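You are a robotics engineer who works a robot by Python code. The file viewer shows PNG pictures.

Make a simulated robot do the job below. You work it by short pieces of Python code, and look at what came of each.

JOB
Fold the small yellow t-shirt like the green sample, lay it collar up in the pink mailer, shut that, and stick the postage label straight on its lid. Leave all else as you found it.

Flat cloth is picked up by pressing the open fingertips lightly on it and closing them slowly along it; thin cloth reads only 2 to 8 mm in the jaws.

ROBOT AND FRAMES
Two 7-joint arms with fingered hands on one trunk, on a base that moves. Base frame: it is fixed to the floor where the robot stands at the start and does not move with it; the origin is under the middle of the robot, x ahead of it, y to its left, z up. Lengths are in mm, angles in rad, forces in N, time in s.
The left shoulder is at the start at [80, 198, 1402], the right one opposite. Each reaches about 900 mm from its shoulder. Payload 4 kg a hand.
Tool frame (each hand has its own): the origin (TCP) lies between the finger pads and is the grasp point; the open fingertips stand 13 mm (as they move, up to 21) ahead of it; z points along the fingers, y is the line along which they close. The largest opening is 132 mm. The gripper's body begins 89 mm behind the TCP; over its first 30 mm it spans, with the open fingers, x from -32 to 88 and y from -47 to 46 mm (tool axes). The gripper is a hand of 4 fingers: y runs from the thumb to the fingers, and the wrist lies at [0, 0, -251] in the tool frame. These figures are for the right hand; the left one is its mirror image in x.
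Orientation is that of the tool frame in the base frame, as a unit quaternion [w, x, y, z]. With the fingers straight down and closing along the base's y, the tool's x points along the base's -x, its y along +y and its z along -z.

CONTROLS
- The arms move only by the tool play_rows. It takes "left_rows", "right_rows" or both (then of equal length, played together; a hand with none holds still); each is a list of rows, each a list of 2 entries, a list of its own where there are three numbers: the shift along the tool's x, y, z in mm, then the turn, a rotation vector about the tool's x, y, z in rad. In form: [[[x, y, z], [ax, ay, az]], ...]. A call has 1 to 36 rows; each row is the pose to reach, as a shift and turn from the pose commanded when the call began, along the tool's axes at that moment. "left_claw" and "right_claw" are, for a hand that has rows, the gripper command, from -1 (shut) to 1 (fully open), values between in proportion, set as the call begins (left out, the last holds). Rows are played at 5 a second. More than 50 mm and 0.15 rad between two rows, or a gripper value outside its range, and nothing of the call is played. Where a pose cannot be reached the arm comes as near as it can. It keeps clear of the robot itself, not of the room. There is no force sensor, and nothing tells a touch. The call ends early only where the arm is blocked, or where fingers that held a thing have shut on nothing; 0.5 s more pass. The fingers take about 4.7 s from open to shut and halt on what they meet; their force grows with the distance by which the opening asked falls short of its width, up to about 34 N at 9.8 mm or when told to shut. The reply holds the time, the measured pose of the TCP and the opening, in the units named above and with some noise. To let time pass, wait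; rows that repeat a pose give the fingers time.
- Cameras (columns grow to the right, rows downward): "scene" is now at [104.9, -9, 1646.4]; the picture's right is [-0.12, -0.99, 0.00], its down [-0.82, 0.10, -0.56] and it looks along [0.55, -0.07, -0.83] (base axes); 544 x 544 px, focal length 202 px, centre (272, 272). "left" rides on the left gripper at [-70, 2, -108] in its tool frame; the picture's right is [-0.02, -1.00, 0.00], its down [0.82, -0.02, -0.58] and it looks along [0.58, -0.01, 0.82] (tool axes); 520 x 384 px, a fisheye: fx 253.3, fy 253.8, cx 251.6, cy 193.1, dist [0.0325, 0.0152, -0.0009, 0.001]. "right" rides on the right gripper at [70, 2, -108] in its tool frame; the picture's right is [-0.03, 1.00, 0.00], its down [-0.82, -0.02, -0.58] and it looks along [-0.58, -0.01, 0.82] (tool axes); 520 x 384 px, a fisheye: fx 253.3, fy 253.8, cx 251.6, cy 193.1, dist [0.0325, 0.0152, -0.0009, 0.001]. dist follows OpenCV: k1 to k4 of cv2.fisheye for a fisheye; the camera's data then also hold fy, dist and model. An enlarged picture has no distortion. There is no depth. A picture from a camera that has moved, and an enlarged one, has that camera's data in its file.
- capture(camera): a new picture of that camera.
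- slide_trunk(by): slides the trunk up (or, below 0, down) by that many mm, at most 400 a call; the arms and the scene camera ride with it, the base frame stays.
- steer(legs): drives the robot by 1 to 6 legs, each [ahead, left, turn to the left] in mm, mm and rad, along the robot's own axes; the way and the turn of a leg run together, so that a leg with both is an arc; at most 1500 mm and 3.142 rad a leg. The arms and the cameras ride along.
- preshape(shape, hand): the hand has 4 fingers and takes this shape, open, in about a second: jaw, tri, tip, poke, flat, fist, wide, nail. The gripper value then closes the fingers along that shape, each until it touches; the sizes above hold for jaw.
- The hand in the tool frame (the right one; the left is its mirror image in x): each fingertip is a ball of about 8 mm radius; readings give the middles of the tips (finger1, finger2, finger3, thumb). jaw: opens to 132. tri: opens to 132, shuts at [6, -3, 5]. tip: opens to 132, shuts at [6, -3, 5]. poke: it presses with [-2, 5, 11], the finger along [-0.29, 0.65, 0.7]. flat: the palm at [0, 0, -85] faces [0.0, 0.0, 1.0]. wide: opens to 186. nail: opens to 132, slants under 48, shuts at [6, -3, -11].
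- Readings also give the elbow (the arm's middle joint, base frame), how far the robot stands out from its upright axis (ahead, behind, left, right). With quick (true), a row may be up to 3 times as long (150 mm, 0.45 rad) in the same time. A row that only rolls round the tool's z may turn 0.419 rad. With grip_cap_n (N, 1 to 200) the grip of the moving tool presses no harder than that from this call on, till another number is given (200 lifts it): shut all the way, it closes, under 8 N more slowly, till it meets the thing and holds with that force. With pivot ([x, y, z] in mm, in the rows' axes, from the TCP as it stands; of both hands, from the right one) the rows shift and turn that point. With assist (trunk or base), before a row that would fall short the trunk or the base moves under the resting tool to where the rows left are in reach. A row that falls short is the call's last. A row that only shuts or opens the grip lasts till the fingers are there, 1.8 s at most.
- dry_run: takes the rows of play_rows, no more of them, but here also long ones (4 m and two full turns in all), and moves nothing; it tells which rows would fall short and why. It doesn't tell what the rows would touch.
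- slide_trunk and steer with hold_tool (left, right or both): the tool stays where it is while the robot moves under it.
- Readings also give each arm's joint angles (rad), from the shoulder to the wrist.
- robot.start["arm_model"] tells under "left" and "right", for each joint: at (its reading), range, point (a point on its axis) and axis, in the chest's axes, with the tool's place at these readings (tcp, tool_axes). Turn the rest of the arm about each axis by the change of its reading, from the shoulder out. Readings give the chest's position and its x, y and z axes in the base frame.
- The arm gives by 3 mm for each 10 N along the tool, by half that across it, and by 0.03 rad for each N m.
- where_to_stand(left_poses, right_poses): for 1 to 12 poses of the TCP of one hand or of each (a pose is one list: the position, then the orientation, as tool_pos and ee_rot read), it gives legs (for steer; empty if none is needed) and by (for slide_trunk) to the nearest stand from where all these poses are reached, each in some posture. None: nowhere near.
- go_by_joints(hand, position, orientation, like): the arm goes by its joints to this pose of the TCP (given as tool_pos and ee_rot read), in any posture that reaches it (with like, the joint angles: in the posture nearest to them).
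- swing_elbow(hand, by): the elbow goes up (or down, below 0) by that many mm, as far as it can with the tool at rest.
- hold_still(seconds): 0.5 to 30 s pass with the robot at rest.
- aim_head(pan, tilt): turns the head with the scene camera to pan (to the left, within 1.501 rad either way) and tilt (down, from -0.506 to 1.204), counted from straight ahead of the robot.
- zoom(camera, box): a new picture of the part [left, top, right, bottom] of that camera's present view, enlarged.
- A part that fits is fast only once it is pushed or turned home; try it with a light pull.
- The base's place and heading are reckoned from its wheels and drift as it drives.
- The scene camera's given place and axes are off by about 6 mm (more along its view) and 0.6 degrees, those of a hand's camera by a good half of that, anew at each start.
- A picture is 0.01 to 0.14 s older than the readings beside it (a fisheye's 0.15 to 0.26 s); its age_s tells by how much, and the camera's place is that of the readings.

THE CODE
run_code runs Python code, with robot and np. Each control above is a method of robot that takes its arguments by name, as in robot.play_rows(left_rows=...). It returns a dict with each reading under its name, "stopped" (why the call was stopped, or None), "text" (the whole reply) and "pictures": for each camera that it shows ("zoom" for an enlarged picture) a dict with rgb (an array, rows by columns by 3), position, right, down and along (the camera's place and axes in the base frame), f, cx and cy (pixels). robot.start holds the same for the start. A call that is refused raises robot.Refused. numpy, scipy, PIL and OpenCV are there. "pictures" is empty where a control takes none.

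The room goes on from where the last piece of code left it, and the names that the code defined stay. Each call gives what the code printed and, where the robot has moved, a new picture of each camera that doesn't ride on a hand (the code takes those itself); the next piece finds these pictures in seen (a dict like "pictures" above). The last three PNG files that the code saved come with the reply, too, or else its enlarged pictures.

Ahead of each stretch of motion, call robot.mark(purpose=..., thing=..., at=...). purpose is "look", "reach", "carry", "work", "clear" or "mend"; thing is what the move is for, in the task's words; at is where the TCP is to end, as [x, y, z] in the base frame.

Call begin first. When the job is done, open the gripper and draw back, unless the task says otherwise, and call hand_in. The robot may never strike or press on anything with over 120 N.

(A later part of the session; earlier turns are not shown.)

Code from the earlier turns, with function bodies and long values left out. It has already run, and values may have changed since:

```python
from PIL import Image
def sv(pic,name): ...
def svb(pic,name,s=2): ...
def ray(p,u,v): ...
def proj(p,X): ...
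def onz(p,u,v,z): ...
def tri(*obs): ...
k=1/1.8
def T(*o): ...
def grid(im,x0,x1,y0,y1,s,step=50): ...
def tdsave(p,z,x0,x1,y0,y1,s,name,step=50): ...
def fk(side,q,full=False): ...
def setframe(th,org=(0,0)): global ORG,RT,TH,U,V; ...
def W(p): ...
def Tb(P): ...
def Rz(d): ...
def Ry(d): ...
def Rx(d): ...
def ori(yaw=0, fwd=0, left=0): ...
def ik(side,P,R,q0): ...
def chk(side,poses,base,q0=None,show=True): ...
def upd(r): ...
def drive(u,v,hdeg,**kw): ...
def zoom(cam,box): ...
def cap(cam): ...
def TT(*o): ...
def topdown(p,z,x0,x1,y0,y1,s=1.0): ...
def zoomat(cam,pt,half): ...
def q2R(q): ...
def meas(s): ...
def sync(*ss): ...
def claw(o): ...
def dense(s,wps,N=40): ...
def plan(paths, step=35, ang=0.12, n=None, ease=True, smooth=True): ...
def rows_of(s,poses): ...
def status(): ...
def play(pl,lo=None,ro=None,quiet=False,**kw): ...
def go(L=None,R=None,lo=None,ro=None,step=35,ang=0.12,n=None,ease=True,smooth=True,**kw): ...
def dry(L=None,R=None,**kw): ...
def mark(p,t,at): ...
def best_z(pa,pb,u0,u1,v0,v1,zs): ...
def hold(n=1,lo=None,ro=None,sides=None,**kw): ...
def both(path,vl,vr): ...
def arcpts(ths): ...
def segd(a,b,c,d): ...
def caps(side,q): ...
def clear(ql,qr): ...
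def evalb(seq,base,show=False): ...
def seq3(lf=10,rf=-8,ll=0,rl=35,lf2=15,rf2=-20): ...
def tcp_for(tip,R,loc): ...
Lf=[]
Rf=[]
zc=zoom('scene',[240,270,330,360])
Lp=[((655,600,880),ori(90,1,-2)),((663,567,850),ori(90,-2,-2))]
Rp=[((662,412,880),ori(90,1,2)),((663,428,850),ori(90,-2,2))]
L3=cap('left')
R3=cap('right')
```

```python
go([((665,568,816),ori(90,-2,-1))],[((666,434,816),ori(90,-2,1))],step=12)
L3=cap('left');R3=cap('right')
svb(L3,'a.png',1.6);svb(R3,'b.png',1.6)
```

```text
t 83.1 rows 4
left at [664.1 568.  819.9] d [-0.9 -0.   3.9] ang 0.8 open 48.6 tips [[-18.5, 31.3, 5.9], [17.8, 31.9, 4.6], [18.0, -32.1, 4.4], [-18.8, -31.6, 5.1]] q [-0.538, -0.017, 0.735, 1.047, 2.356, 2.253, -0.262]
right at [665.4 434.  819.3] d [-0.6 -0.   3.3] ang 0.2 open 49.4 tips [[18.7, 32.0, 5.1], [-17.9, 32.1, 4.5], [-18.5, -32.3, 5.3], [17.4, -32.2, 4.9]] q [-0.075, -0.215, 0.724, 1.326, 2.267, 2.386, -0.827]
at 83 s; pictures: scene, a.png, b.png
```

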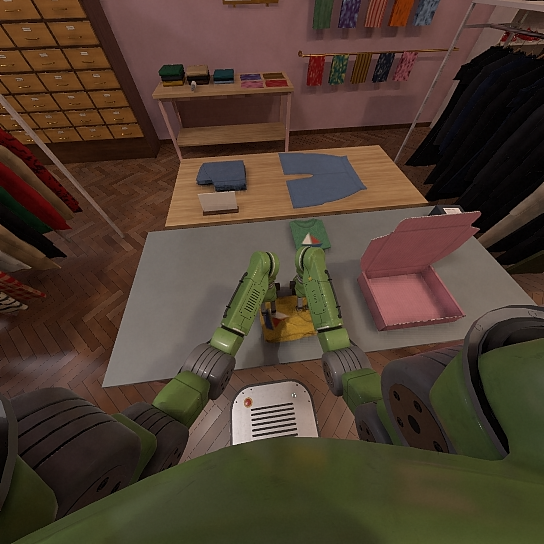

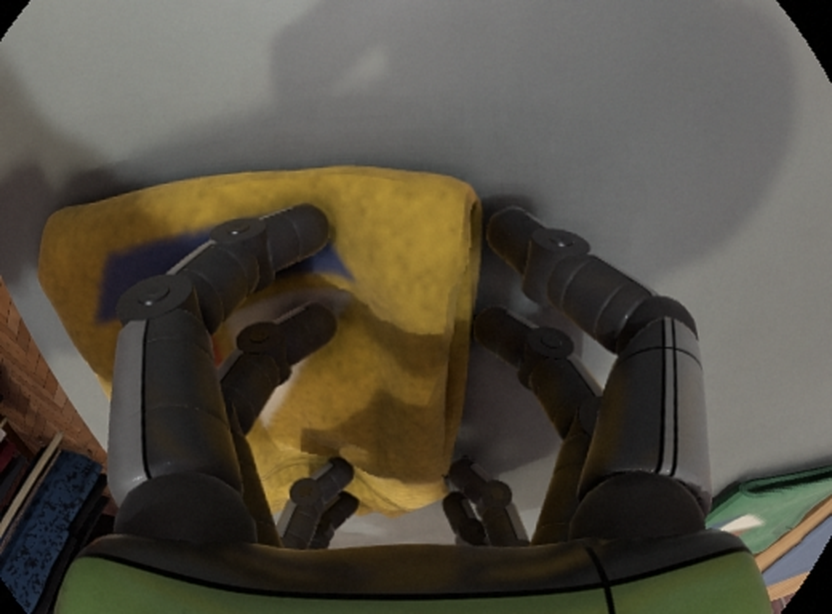

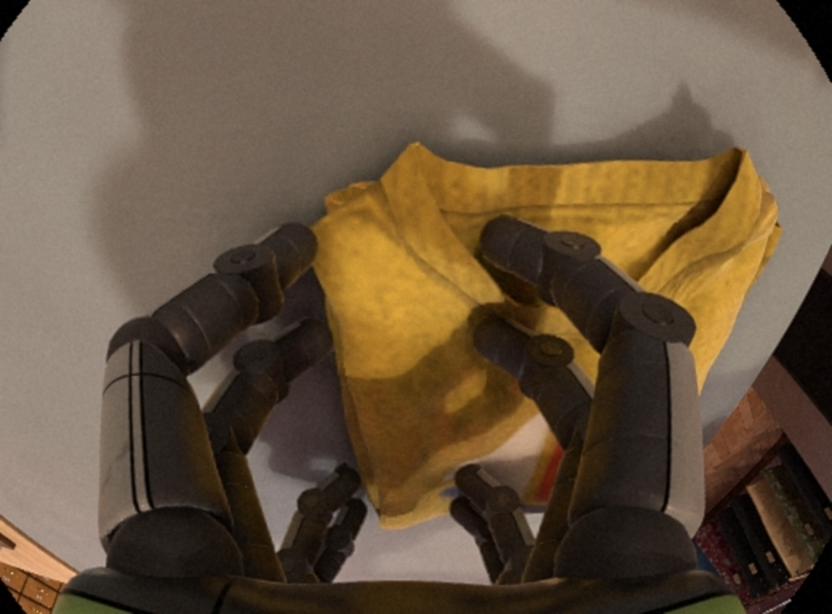

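```python
go([((665.5,568,815.5),ori(90,-5,-1))],[((666.5,434,815.5),ori(90,-5,1))],n=1)
mark('carry','folded t-shirt',[660,17,845])
go([((643,568,816.5),ori(90,-8,-1))],[((644,434,816.5),ori(90,-8,1))],lo=0,ro=0,n=9,ease=False)
L3=cap('left');R3=cap('right')
svb(L3,'a.png',1.8);svb(R3,'b.png',1.8)
```

```text
t 83.8 rows 1
left at [666.  567.8 818.9] d [ 0.5 -0.2  3.4] ang 0.5 open 48.6 tips [[-18.5, 33.4, 6.8], [18.3, 33.4, 4.2], [18.0, -32.1, 4.4], [-18.8, -31.6, 5.1]] q [-0.52, 0.026, 0.728, 0.991, 2.363, 2.29, -0.297]
right at [666.8 434.  818.2] d [0.3 0.  2.7] ang 0.3 open 49.1 tips [[18.7, 32.0, 5.1], [-18.3, 32.8, 5.2], [-18.5, -32.3, 5.3], [17.4, -32.2, 4.9]] q [-0.073, -0.18, 0.744, 1.253, 2.225, 2.445, -0.873]
t 86.1 rows 9
left at [644.4 567.6 821.4] d [ 1.4 -0.4  4.9] ang 0.5 open 5.1 tips [[-18.5, 14.7, 5.9], [17.6, 11.8, 6.6], [17.6, -14.9, 7.5], [-17.8, -11.7, 6.7]] q [-0.532, -0.026, 0.77, 1.007, 2.342, 2.361, -0.326]
right at [644.9 434.5 819.9] d [0.9 0.5 3.4] ang 0.3 open 9.7 tips [[18.6, 11.5, 6.4], [-17.6, 13.4, 4.6], [-17.7, -13.8, 6.0], [17.7, -15.4, 5.9]] q [-0.077, -0.241, 0.801, 1.25, 2.166, 2.525, -0.93]
at 86 s; pictures: scene, a.png, b.png
```

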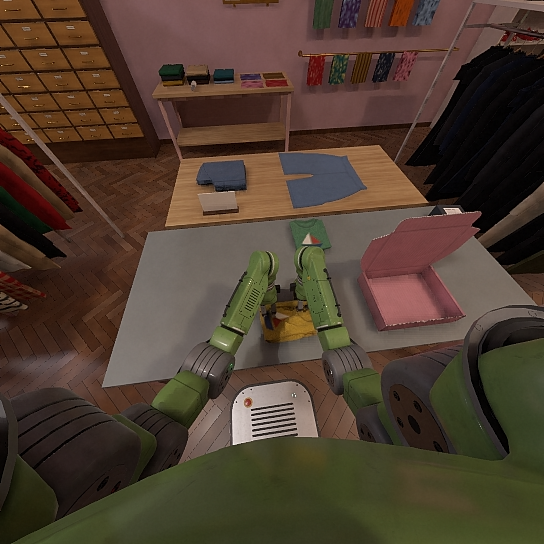

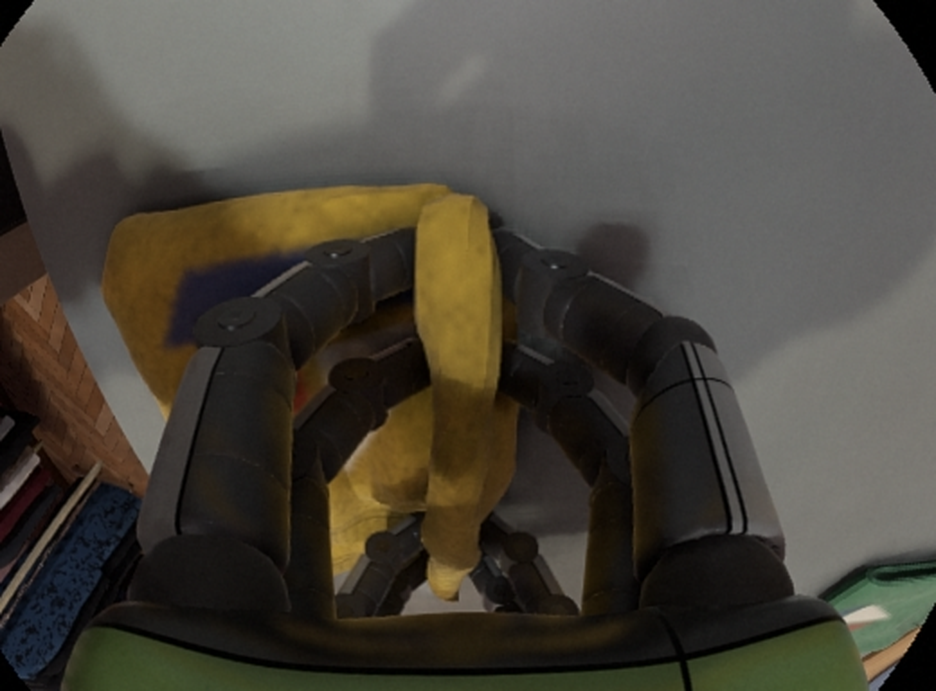

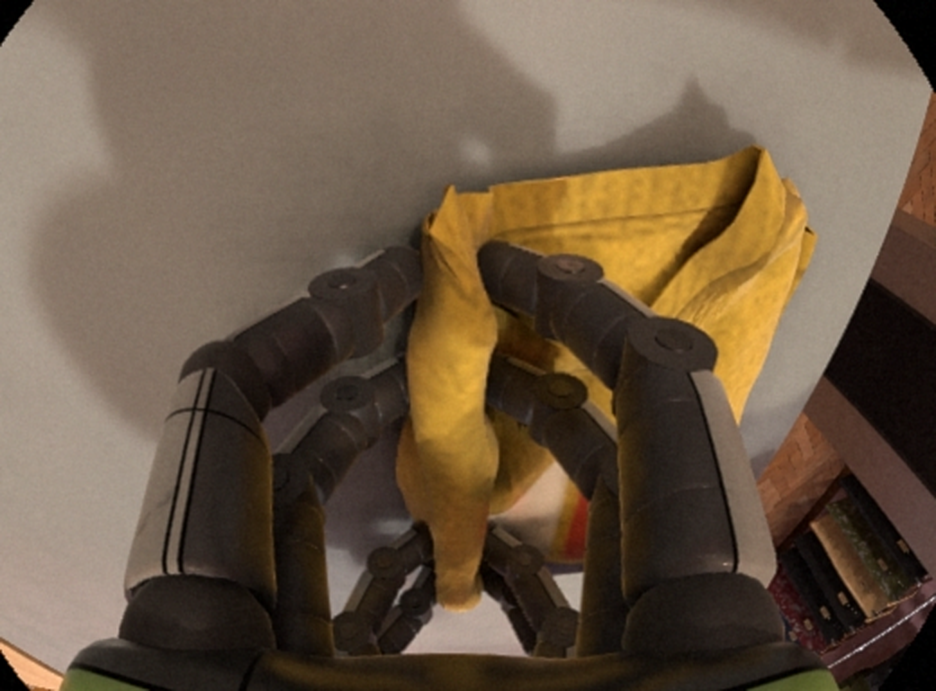

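```python
def both2(path,vl=568,vr=434,tl=1): return [((u,vl,z),ori(90,f,-tl)) for u,z,f in path],[((u+1,vr,z),ori(90,f,tl)) for u,z,f in path]
Lp,Rp=both2([(640,835,-5),(615,880,6),(585,915,14)])
dry(Lp,Rp,step=15)
go(Lp,Rp,step=15)
L3=cap('left');R3=cap('right')
svb(L3,'a.png',1.8);svb(R3,'b.png',1.8)
svb(zoom('scene',[240,260,340,360]),'c.png',1.4)
```

```text
9 every row is in reach
left fingertips at the last pose, as now bent (base frame): [[696.0, 433.0, 909.0], [691.0, 397.0, 910.0], [709.0, 393.0, 915.0], [714.0, 428.0, 914.0]]
right fingertips at the last pose, as now bent (base frame): [[658.0, 268.0, 907.0], [665.0, 303.0, 909.0], [684.0, 298.0, 913.0], [678.0, 263.0, 912.0]]
t 90.9 rows 9
left at [584.9 567.  916.2] d [-0.1 -1.   1.2] ang 0.7 open 6.2 tips [[-18.2, 10.8, 4.3], [17.4, 6.6, 2.7], [18.6, -11.3, 2.8], [-18.1, -8.4, 5.5]] q [-0.785, -0.501, 1.051, 1.52, 2.04, 2.421, -0.202]
right at [584.7 433.9 915.1] d [-1.3 -0.1  0.1] ang 0.5 open 8.4 tips [[18.6, 8.7, 3.9], [-18.1, 9.8, 3.1], [-18.3, -9.5, 5.2], [18.2, -11.9, 4.5]] q [-0.126, -0.714, 0.876, 1.957, 2.217, 2.402, -0.803]
at 92 s; pictures: scene, a.png, b.png, c.png
```

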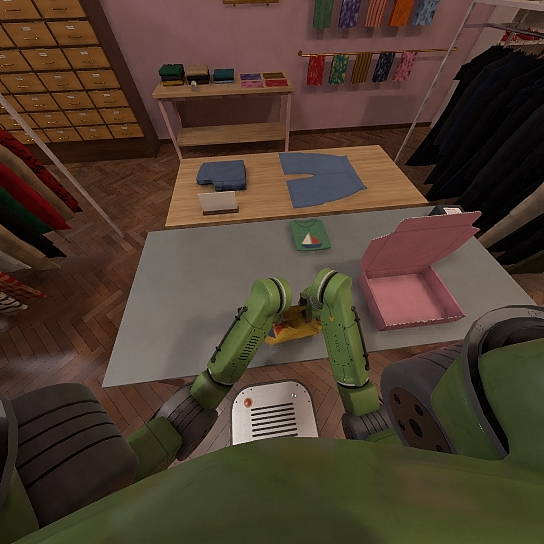

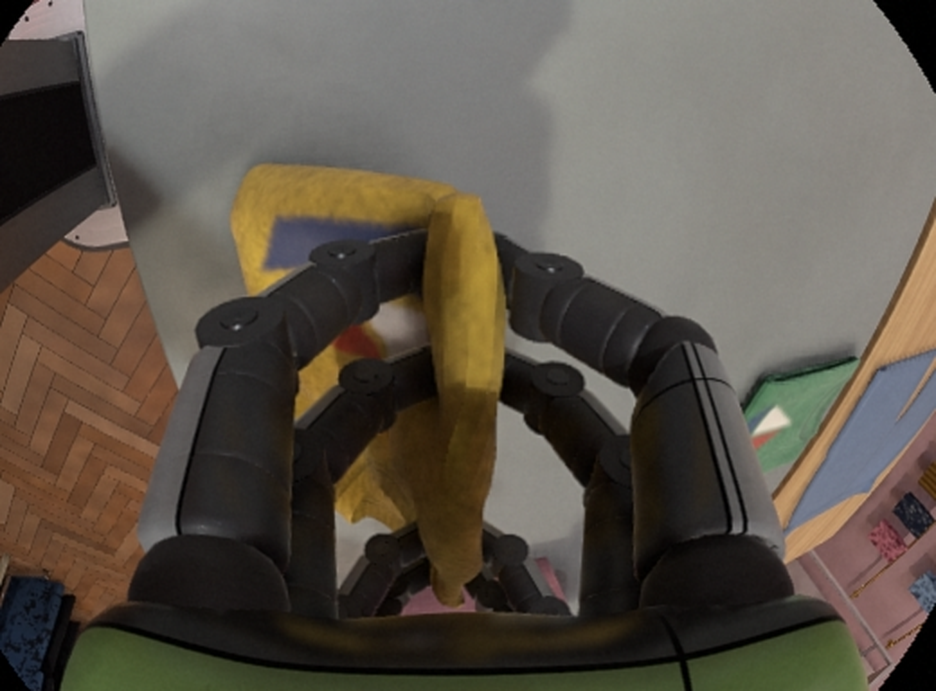

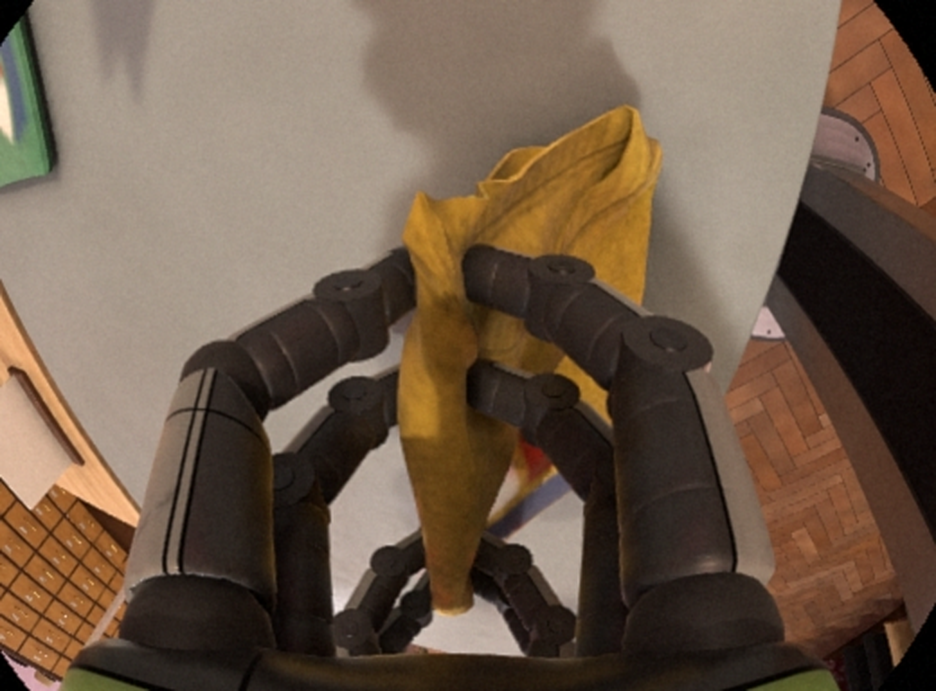

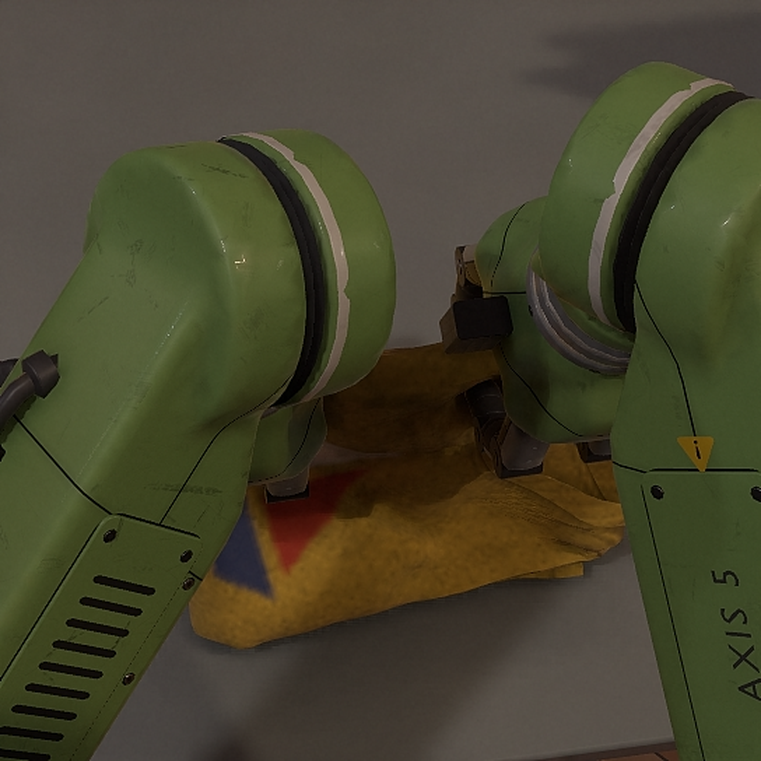

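```python
Lp=[((585,575,970),ori(90,20,-1)),((635,640,1030),ori(90,26,-1))]
Rp=[((586,441,970),ori(90,20,1)),((636,506,1030),ori(90,26,1))]
evalb(list(zip(Lp,Rp)),(212,599,-0.8,1322),True)
dry(Lp,Rp,step=20)
go(Lp,Rp,step=20)
L3=cap('left');R3=cap('right')
svb(L3,'a.png',1.6);svb(R3,'b.png',1.6)
svb(zoom('scene',[215,235,335,355]),'c.png',1.4)
```

```text
[585 575 970] [586 441 970] err 0 0 clear 36 -0.80 -0.60 1.17 1.60 1.93 2.46 -0.26 | -0.19 -0.75 0.96 2.04 2.15 2.44 -0.79
[ 635  640 1030] [ 636  506 1030] err 0 0 clear 36 -0.57 -0.66 1.31 1.66 1.95 2.45 -0.49 | -0.42 -0.60 1.15 1.84 1.95 2.55 -0.71
10 every row is in reach
left fingertips at the last pose, as now bent (base frame): [[764.0, 489.0, 1024.0], [758.0, 454.0, 1026.0], [774.0, 450.0, 1033.0], [781.0, 485.0, 1031.0]]
right fingertips at the last pose, as now bent (base frame): [[726.0, 326.0, 1022.0], [733.0, 361.0, 1023.0], [751.0, 356.0, 1030.0], [744.0, 321.0, 1030.0]]
t 96.9 rows 10
left at [ 634.8  638.1 1031.7] d [-0.2 -1.9  1.7] ang 0.9 open 6.2 tips [[-17.5, 10.2, 2.9], [17.4, 6.6, 2.7], [17.4, -11.2, 5.4], [-18.1, -8.4, 5.5]] q [-0.607, -0.668, 1.335, 1.651, 1.899, 2.484, -0.501]
right at [ 634.6  505.9 1029.4] d [-1.4 -0.1 -0.6] ang 0.2 open 8.4 tips [[18.2, 7.8, 3.3], [-18.5, 9.1, 2.2], [-18.3, -9.5, 5.2], [17.7, -12.6, 5.4]] q [-0.41, -0.639, 1.168, 1.866, 1.936, 2.567, -0.735]
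at 97 s; pictures: scene, a.png, b.png, c.png
```

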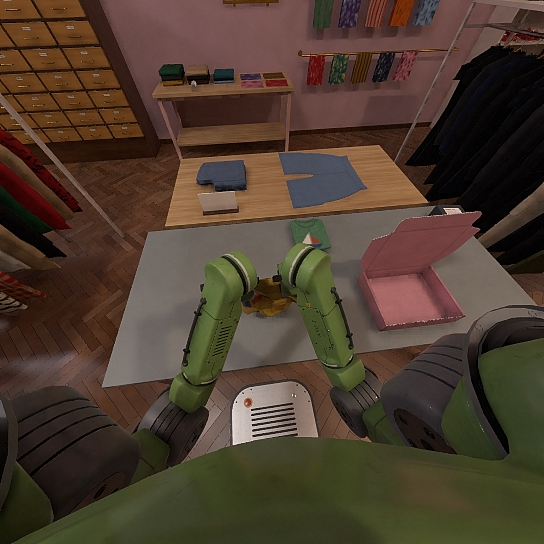

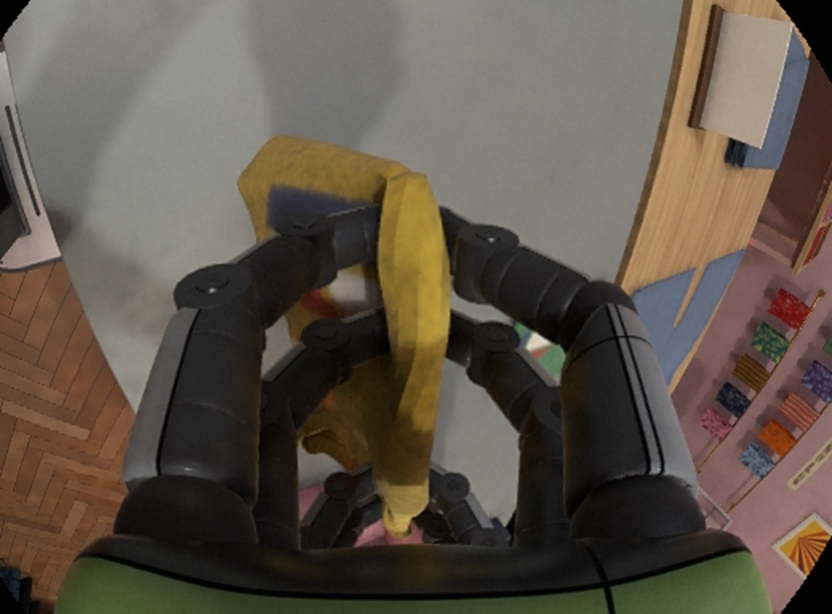

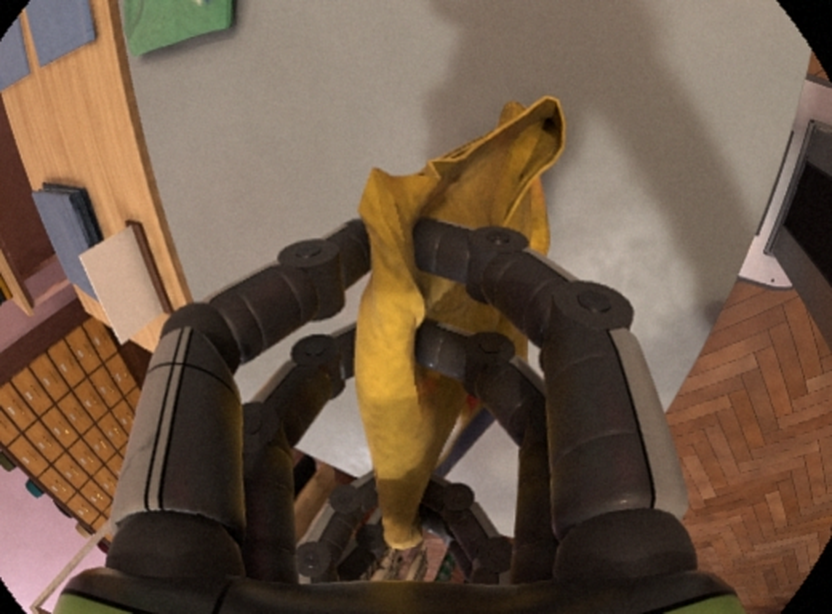

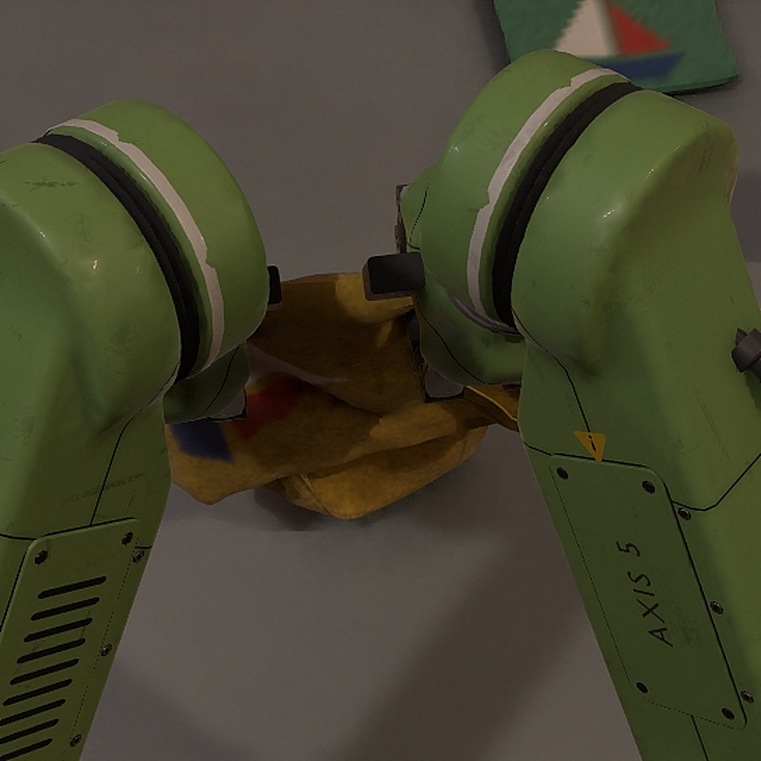

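```python
zc=zoom('scene',[238,272,302,336]);svb(zc,'c.png',1.7)
zl=zoom('left',[130,70,300,310]);svb(zl,'a.png',1.8)
zr=zoom('right',[230,40,380,260]);svb(zr,'b.png',1.8)
```

```text
at 97 s; pictures: c.png, a.png, b.png
```

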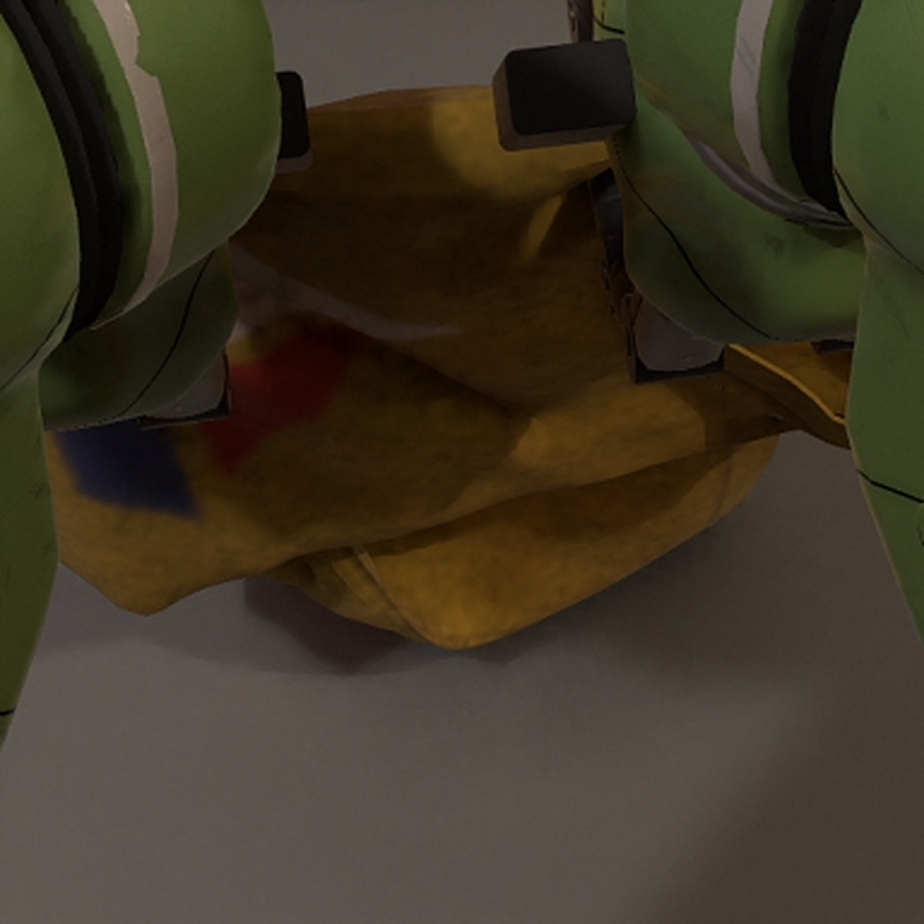

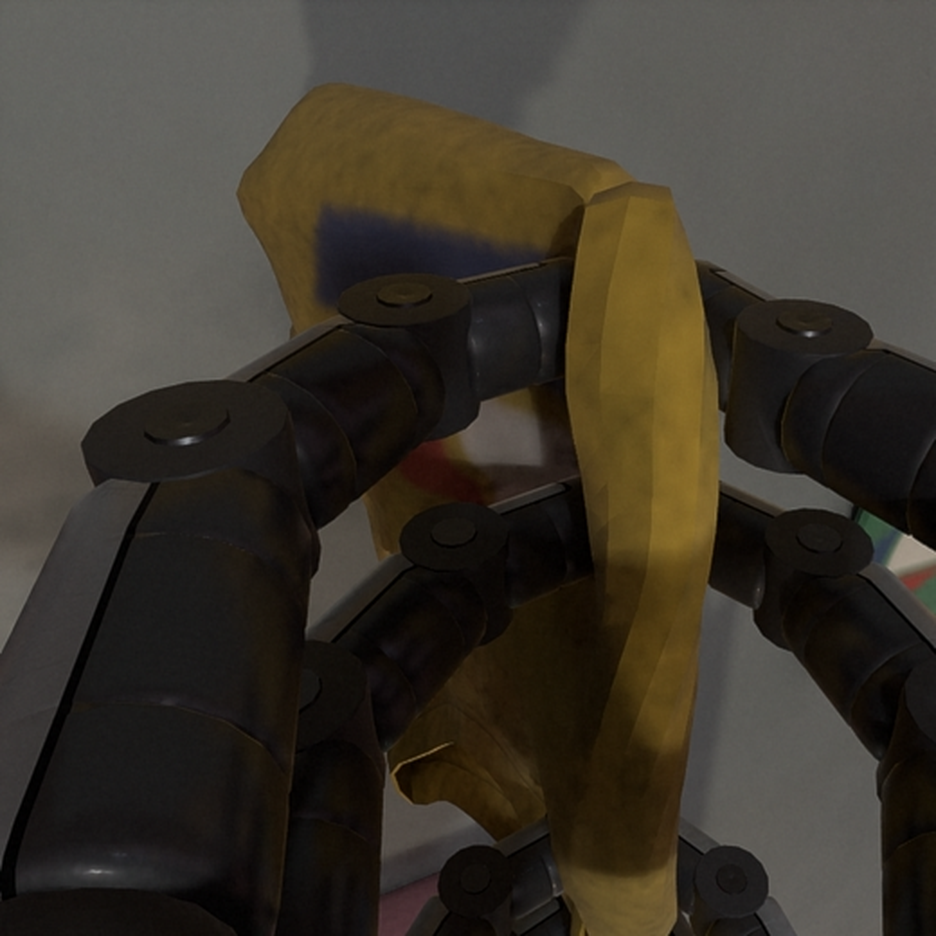

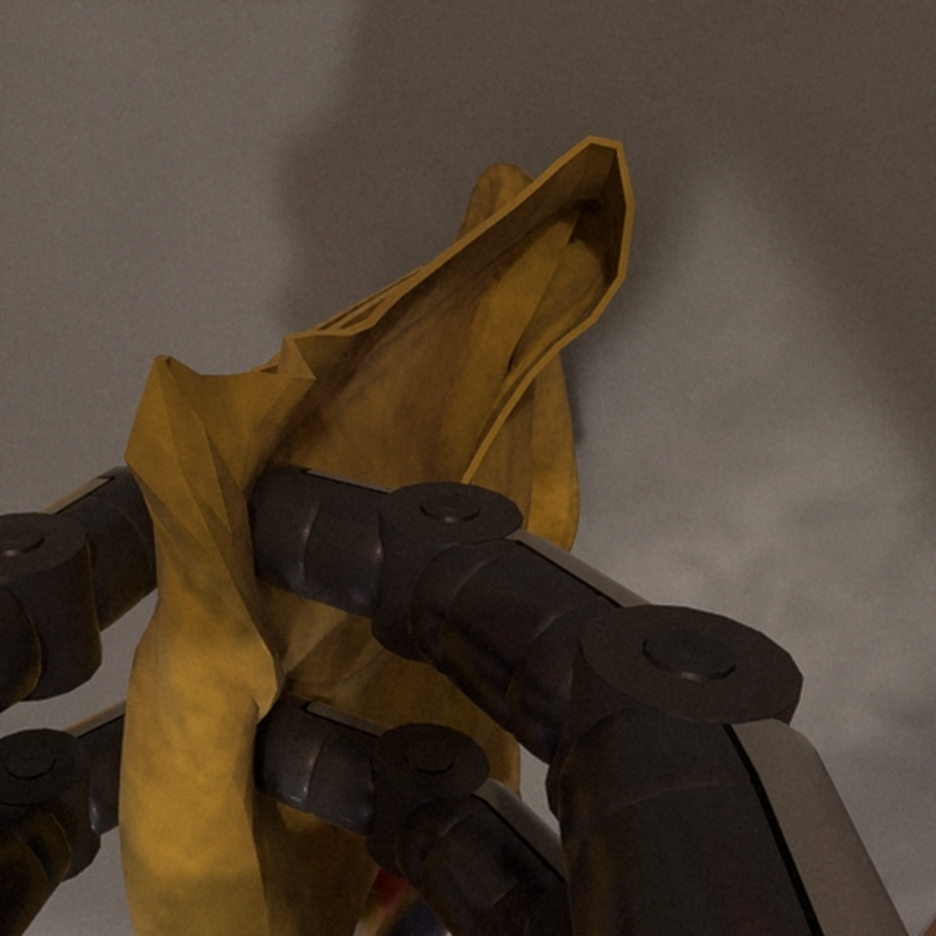

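```python
def onu(p,a,b,u):
    o,d=ray(p,a,b); o=Tb(o); d=RT.T@d; return o+d*(u-o[0])/d[0]
for n,(a,b) in {'low':(455,648),'right':(770,470),'left':(250,578),'stitch top':(355,548),'foldcorner':(145,613),'edge mid':(520,495),'collar':(845,420)}.items():
    print(n,[onu(zc,a/1.7,b/1.7,u) for u in (600,620,640)])
print('fold corner',TT((zc,145/1.7,613/1.7),(zl,238/1.8,193/1.8)))
print('low',TT((zc,455/1.7,648/1.7),(zr,578/1.8,500/1.8)))
print('right',TT((zc,775/1.7,460/1.7),(zr,500/1.8,165/1.8)))
im=zc['rgb'].astype(float); Image.fromarray(np.clip(255*(im/255*1.9)**0.75,0,255).astype(np.uint8)).resize((1088,1088),Image.LANCZOS).save('a.png')
```

```text
low [array([600. , 564.8, 846.4]), array([620. , 562.9, 795.2]), array([640. , 561. , 743.9])]
right [array([600. , 489.5, 933.3]), array([620. , 482.1, 888.2]), array([640. , 474.8, 843.2])]
left [array([600. , 613.6, 907.3]), array([620. , 615.1, 860.4]), array([640. , 616.7, 813.5])]
stitch top [array([600. , 588. , 917.4]), array([620. , 587.7, 871.2]), array([640. , 587.4, 825.1])]
foldcorner [array([600. , 640. , 893.9]), array([620. , 643.4, 846.1]), array([640. , 646.8, 798.2])]
edge mid [array([600. , 548.7, 936.2]), array([620. , 545.6, 891.4]), array([640. , 542.5, 846.6])]
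collar [array([600. , 473.9, 955.8]), array([620. , 465.4, 912.4]), array([640., 457., 869.])]
fold corner (array([598.2, 641. , 895.2]), [1.7, 1.7])
low (array([604.4, 564.8, 836.4]), [0.6, 0.6])
right (array([643.4, 471.8, 839.9]), [1.0, 1.0])
at 97 s; pictures: a.png
```

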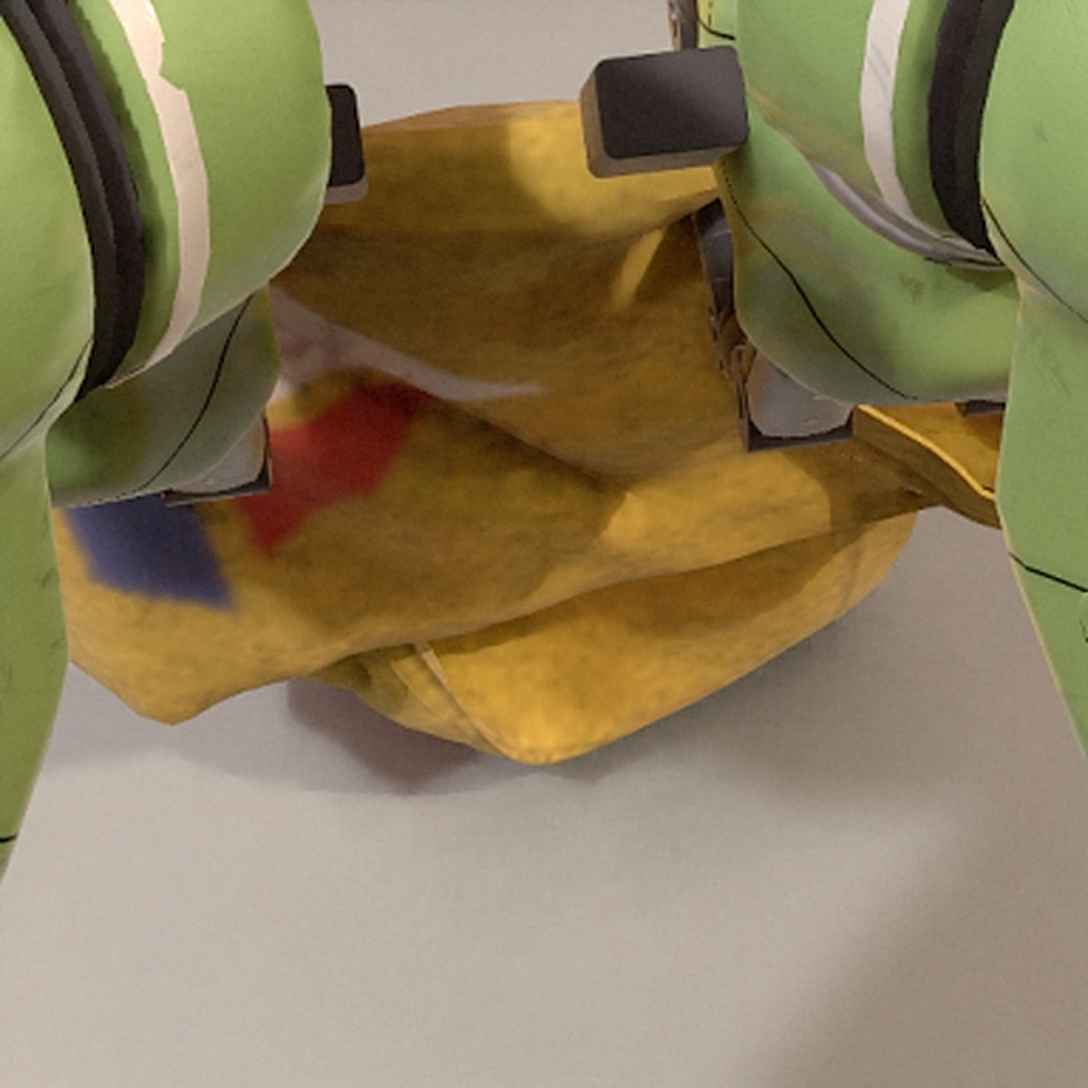

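```python
mark('carry','folded t-shirt',[565,22,1100])
upd(robot.slide_trunk(by=70))
r=drive(140,48,0); sync(); status(); print(r['chest position'])
L3=cap('left');R3=cap('right')
svb(L3,'a.png',1.6);svb(R3,'b.png',1.6)
zc=zoom('scene',[175,190,345,360]);svb(zc,'c.png',1.8)
```

```text
base [142.2  39.7   0. ] 0.18549181442565504 None
left at [ 563.3   80.4 1101.3] d [0. 0. 0.] ang 0.0 open 6.2 tips [[-17.5, 10.2, 2.9], [17.4, 6.6, 2.7], [17.4, -11.2, 5.4], [-18.1, -8.4, 5.5]] q [-0.606, -0.703, 1.396, 1.613, 1.92, 2.463, -0.482]
right at [ 565.5  -52.1 1099.3] d [0. 0. 0.] ang 0.0 open 8.4 tips [[18.2, 7.8, 3.3], [-18.5, 9.1, 2.2], [-18.3, -9.5, 5.2], [17.7, -12.6, 5.4]] q [-0.407, -0.674, 1.227, 1.829, 1.96, 2.539, -0.712]
[151.3, 5.5, 1384.5]
at 103 s; pictures: scene, a.png, b.png, c.png
```

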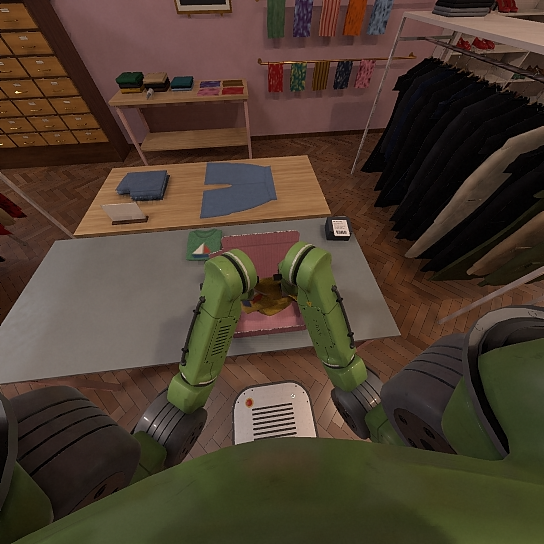

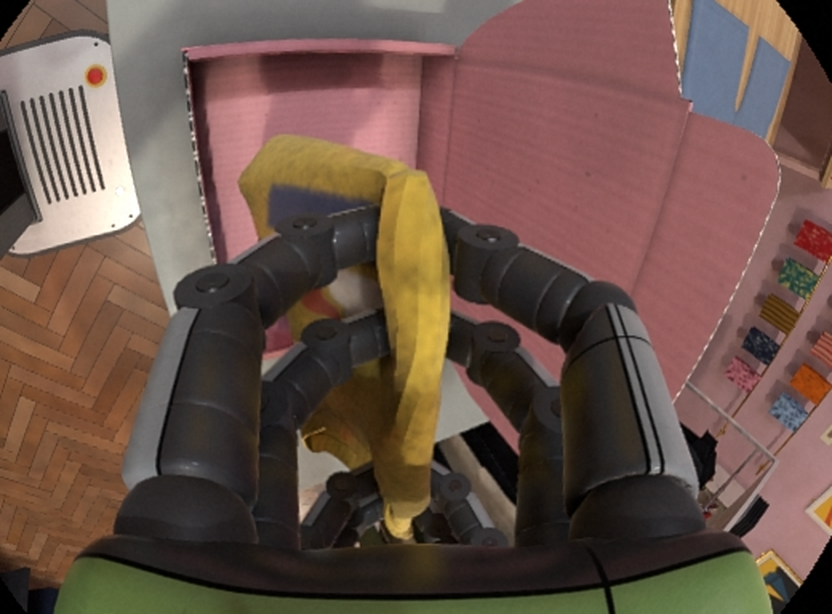

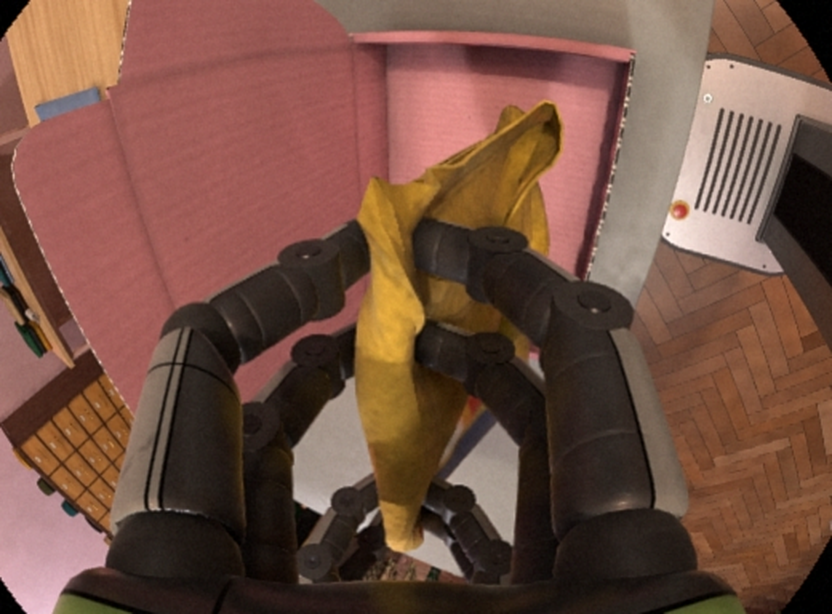

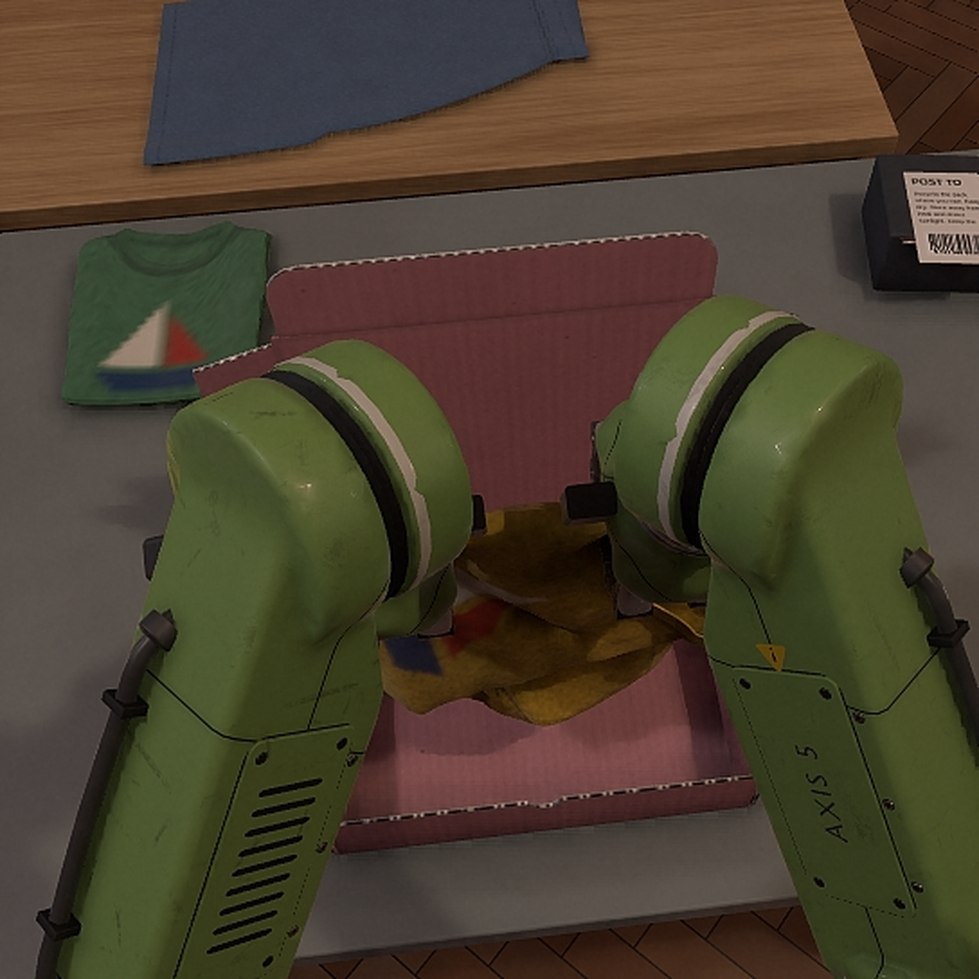

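```python
g=1/1.6
ZB=866
for n,(p,a,b,z) in {'FL top':(L3,183,49,ZB),'BL top':(L3,457,47,ZB),'BL floor':(L3,421,56,805),'FR top':(R3,635,50,ZB),'BR top':(R3,352,35,ZB),'BR floor':(R3,387,45,805)}.items():
    print(n,Tb(onz(p,a*g,b*g,z)))
print('FR top',TT((R3,633*g,52*g),(zc,750*k,777*k)))
print('lidL',TT((L3,691*g,106*g),(zc,274*k,339*k)))
print('lidR',TT((R3,108*g,92*g),(zc,715*k,296*k)))
print('wingL',TT((L3,668*g,0*g),(zc,194*k,370*k)))
tdsave(L3,ZB,470,760,-160,200,2.5,'a.png',20); tdsave(R3,ZB,470,760,-160,200,2.5,'b.png',20)
```

```text
FL top [500.5 164.1 866. ]
BL top [727.9 160.8 866. ]
BL floor [724.7 150.3 805. ]
FR top [ 495.3 -135.2  866. ]
BR top [ 724.9 -136.9  866. ]
BR floor [ 723.  -126.5  805. ]
FR top (array([ 497.3, -131.8,  866.4]), [1.9, 1.9])
lidL (array([ 726.8,  146.7, 1090.5]), [1.4, 1.4])
lidR (array([ 726. , -124.7, 1092.5]), [1.1, 1.1])
wingL (array([ 730.1,  200.8, 1064.1]), [0.7, 0.7])
at 103 s; pictures: a.png, b.png
```

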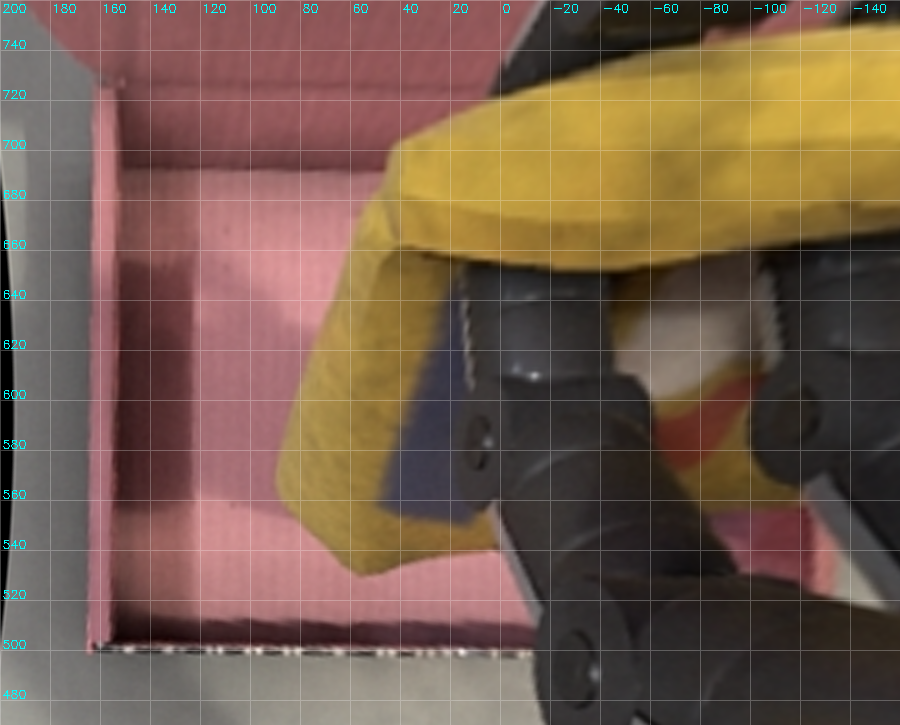

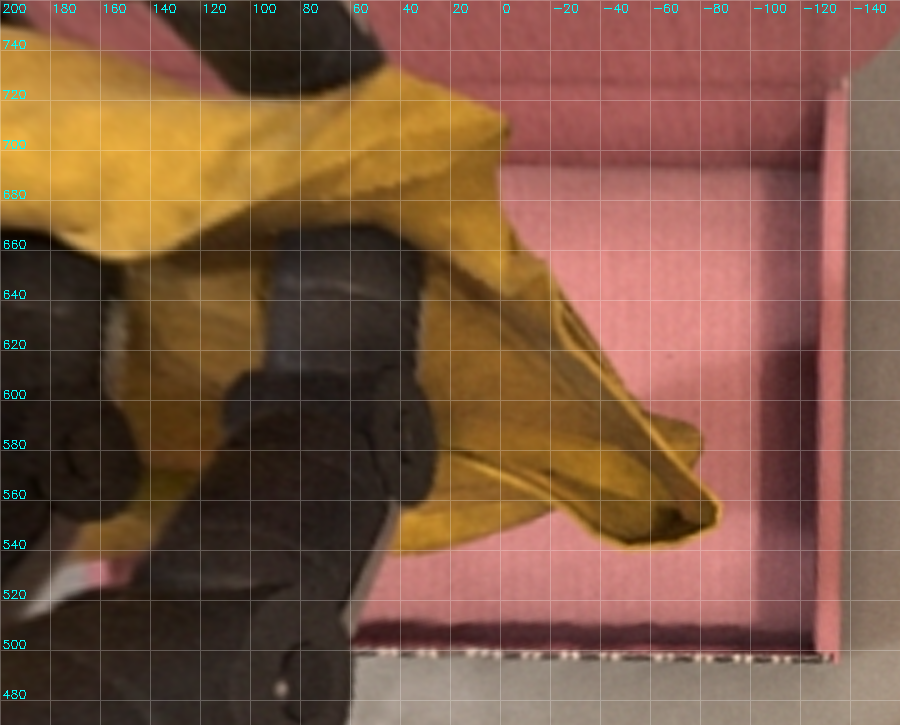

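```python
BASE=(142,40,0.2,1385)
Lp,Rp=both2([(640,1050,30),(664,1003,32),(620,978,30),(580,960,26)],96,-38)
evalb(list(zip(Lp,Rp)),BASE,True)
dry(Lp,Rp,step=16)
mark('carry','folded t-shirt',[655,29,850])
go(Lp,Rp,step=16)
L3=cap('left');R3=cap('right')
def bright(pic,name,s=1.6,gain=1.7):
    im=pic['rgb'].astype(float); I=Image.fromarray(np.clip(255*(im/255*gain)**0.8,0,255).astype(np.uint8)); I.resize((int(I.width*s),int(I.height*s)),Image.LANCZOS).save(name)
svb(L3,'a.png',1.6);svb(R3,'b.png',1.6)
zc=zoom('scene',[225,260,315,350]);bright(zc,'c.png')
```

```text
[ 640   96 1050] [ 641  -38 1050] err 0 0 clear 35 -0.44 -0.47 1.12 1.53 2.23 2.08 -0.34 | -0.37 -0.39 0.95 1.69 2.21 2.17 -0.45
[ 664   96 1003] [ 665  -38 1003] err 0 0 clear 35 -0.42 -0.41 0.97 1.49 2.35 1.85 -0.21 | -0.35 -0.34 0.79 1.65 2.35 1.91 -0.30
[620  96 978] [621 -38 978] err 0 0 clear 35 -0.47 -0.54 0.95 1.59 2.35 1.84 -0.15 | -0.40 -0.46 0.77 1.75 2.35 1.90 -0.25
[580  96 960] [581 -38 960] err 0 0 clear 36 -0.51 -0.63 0.95 1.64 2.34 1.89 -0.13 | -0.43 -0.55 0.77 1.80 2.34 1.95 -0.24
18 every row is in reach
left fingertips at the last pose, as now bent (base frame): [[583.0, -26.0, 953.0], [577.0, -61.0, 955.0], [593.0, -65.0, 961.0], [600.0, -30.0, 960.0]]
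right fingertips at the last pose, as now bent (base frame): [[546.0, -191.0, 953.0], [553.0, -156.0, 955.0], [570.0, -160.0, 960.0], [564.0, -196.0, 961.0]]
t 107.8 rows 18
left at [579.9  94.7 960.7] d [-0.1 -1.3  0.7] ang 0.2 open 6.2 tips [[-17.5, 10.2, 2.9], [17.4, 6.6, 2.7], [17.4, -11.2, 5.4], [-18.1, -8.4, 5.5]] q [-0.515, -0.599, 0.888, 1.702, 2.311, 1.929, -0.155]
right at [581.1 -38.9 960.6] d [ 0.1 -0.9  0.6] ang 0.2 open 8.4 tips [[18.2, 7.8, 3.3], [-18.5, 9.1, 2.2], [-18.3, -9.5, 5.2], [17.7, -12.6, 5.4]] q [-0.44, -0.511, 0.691, 1.868, 2.318, 1.979, -0.253]
at 108 s; pictures: scene, a.png, b.png, c.png
```

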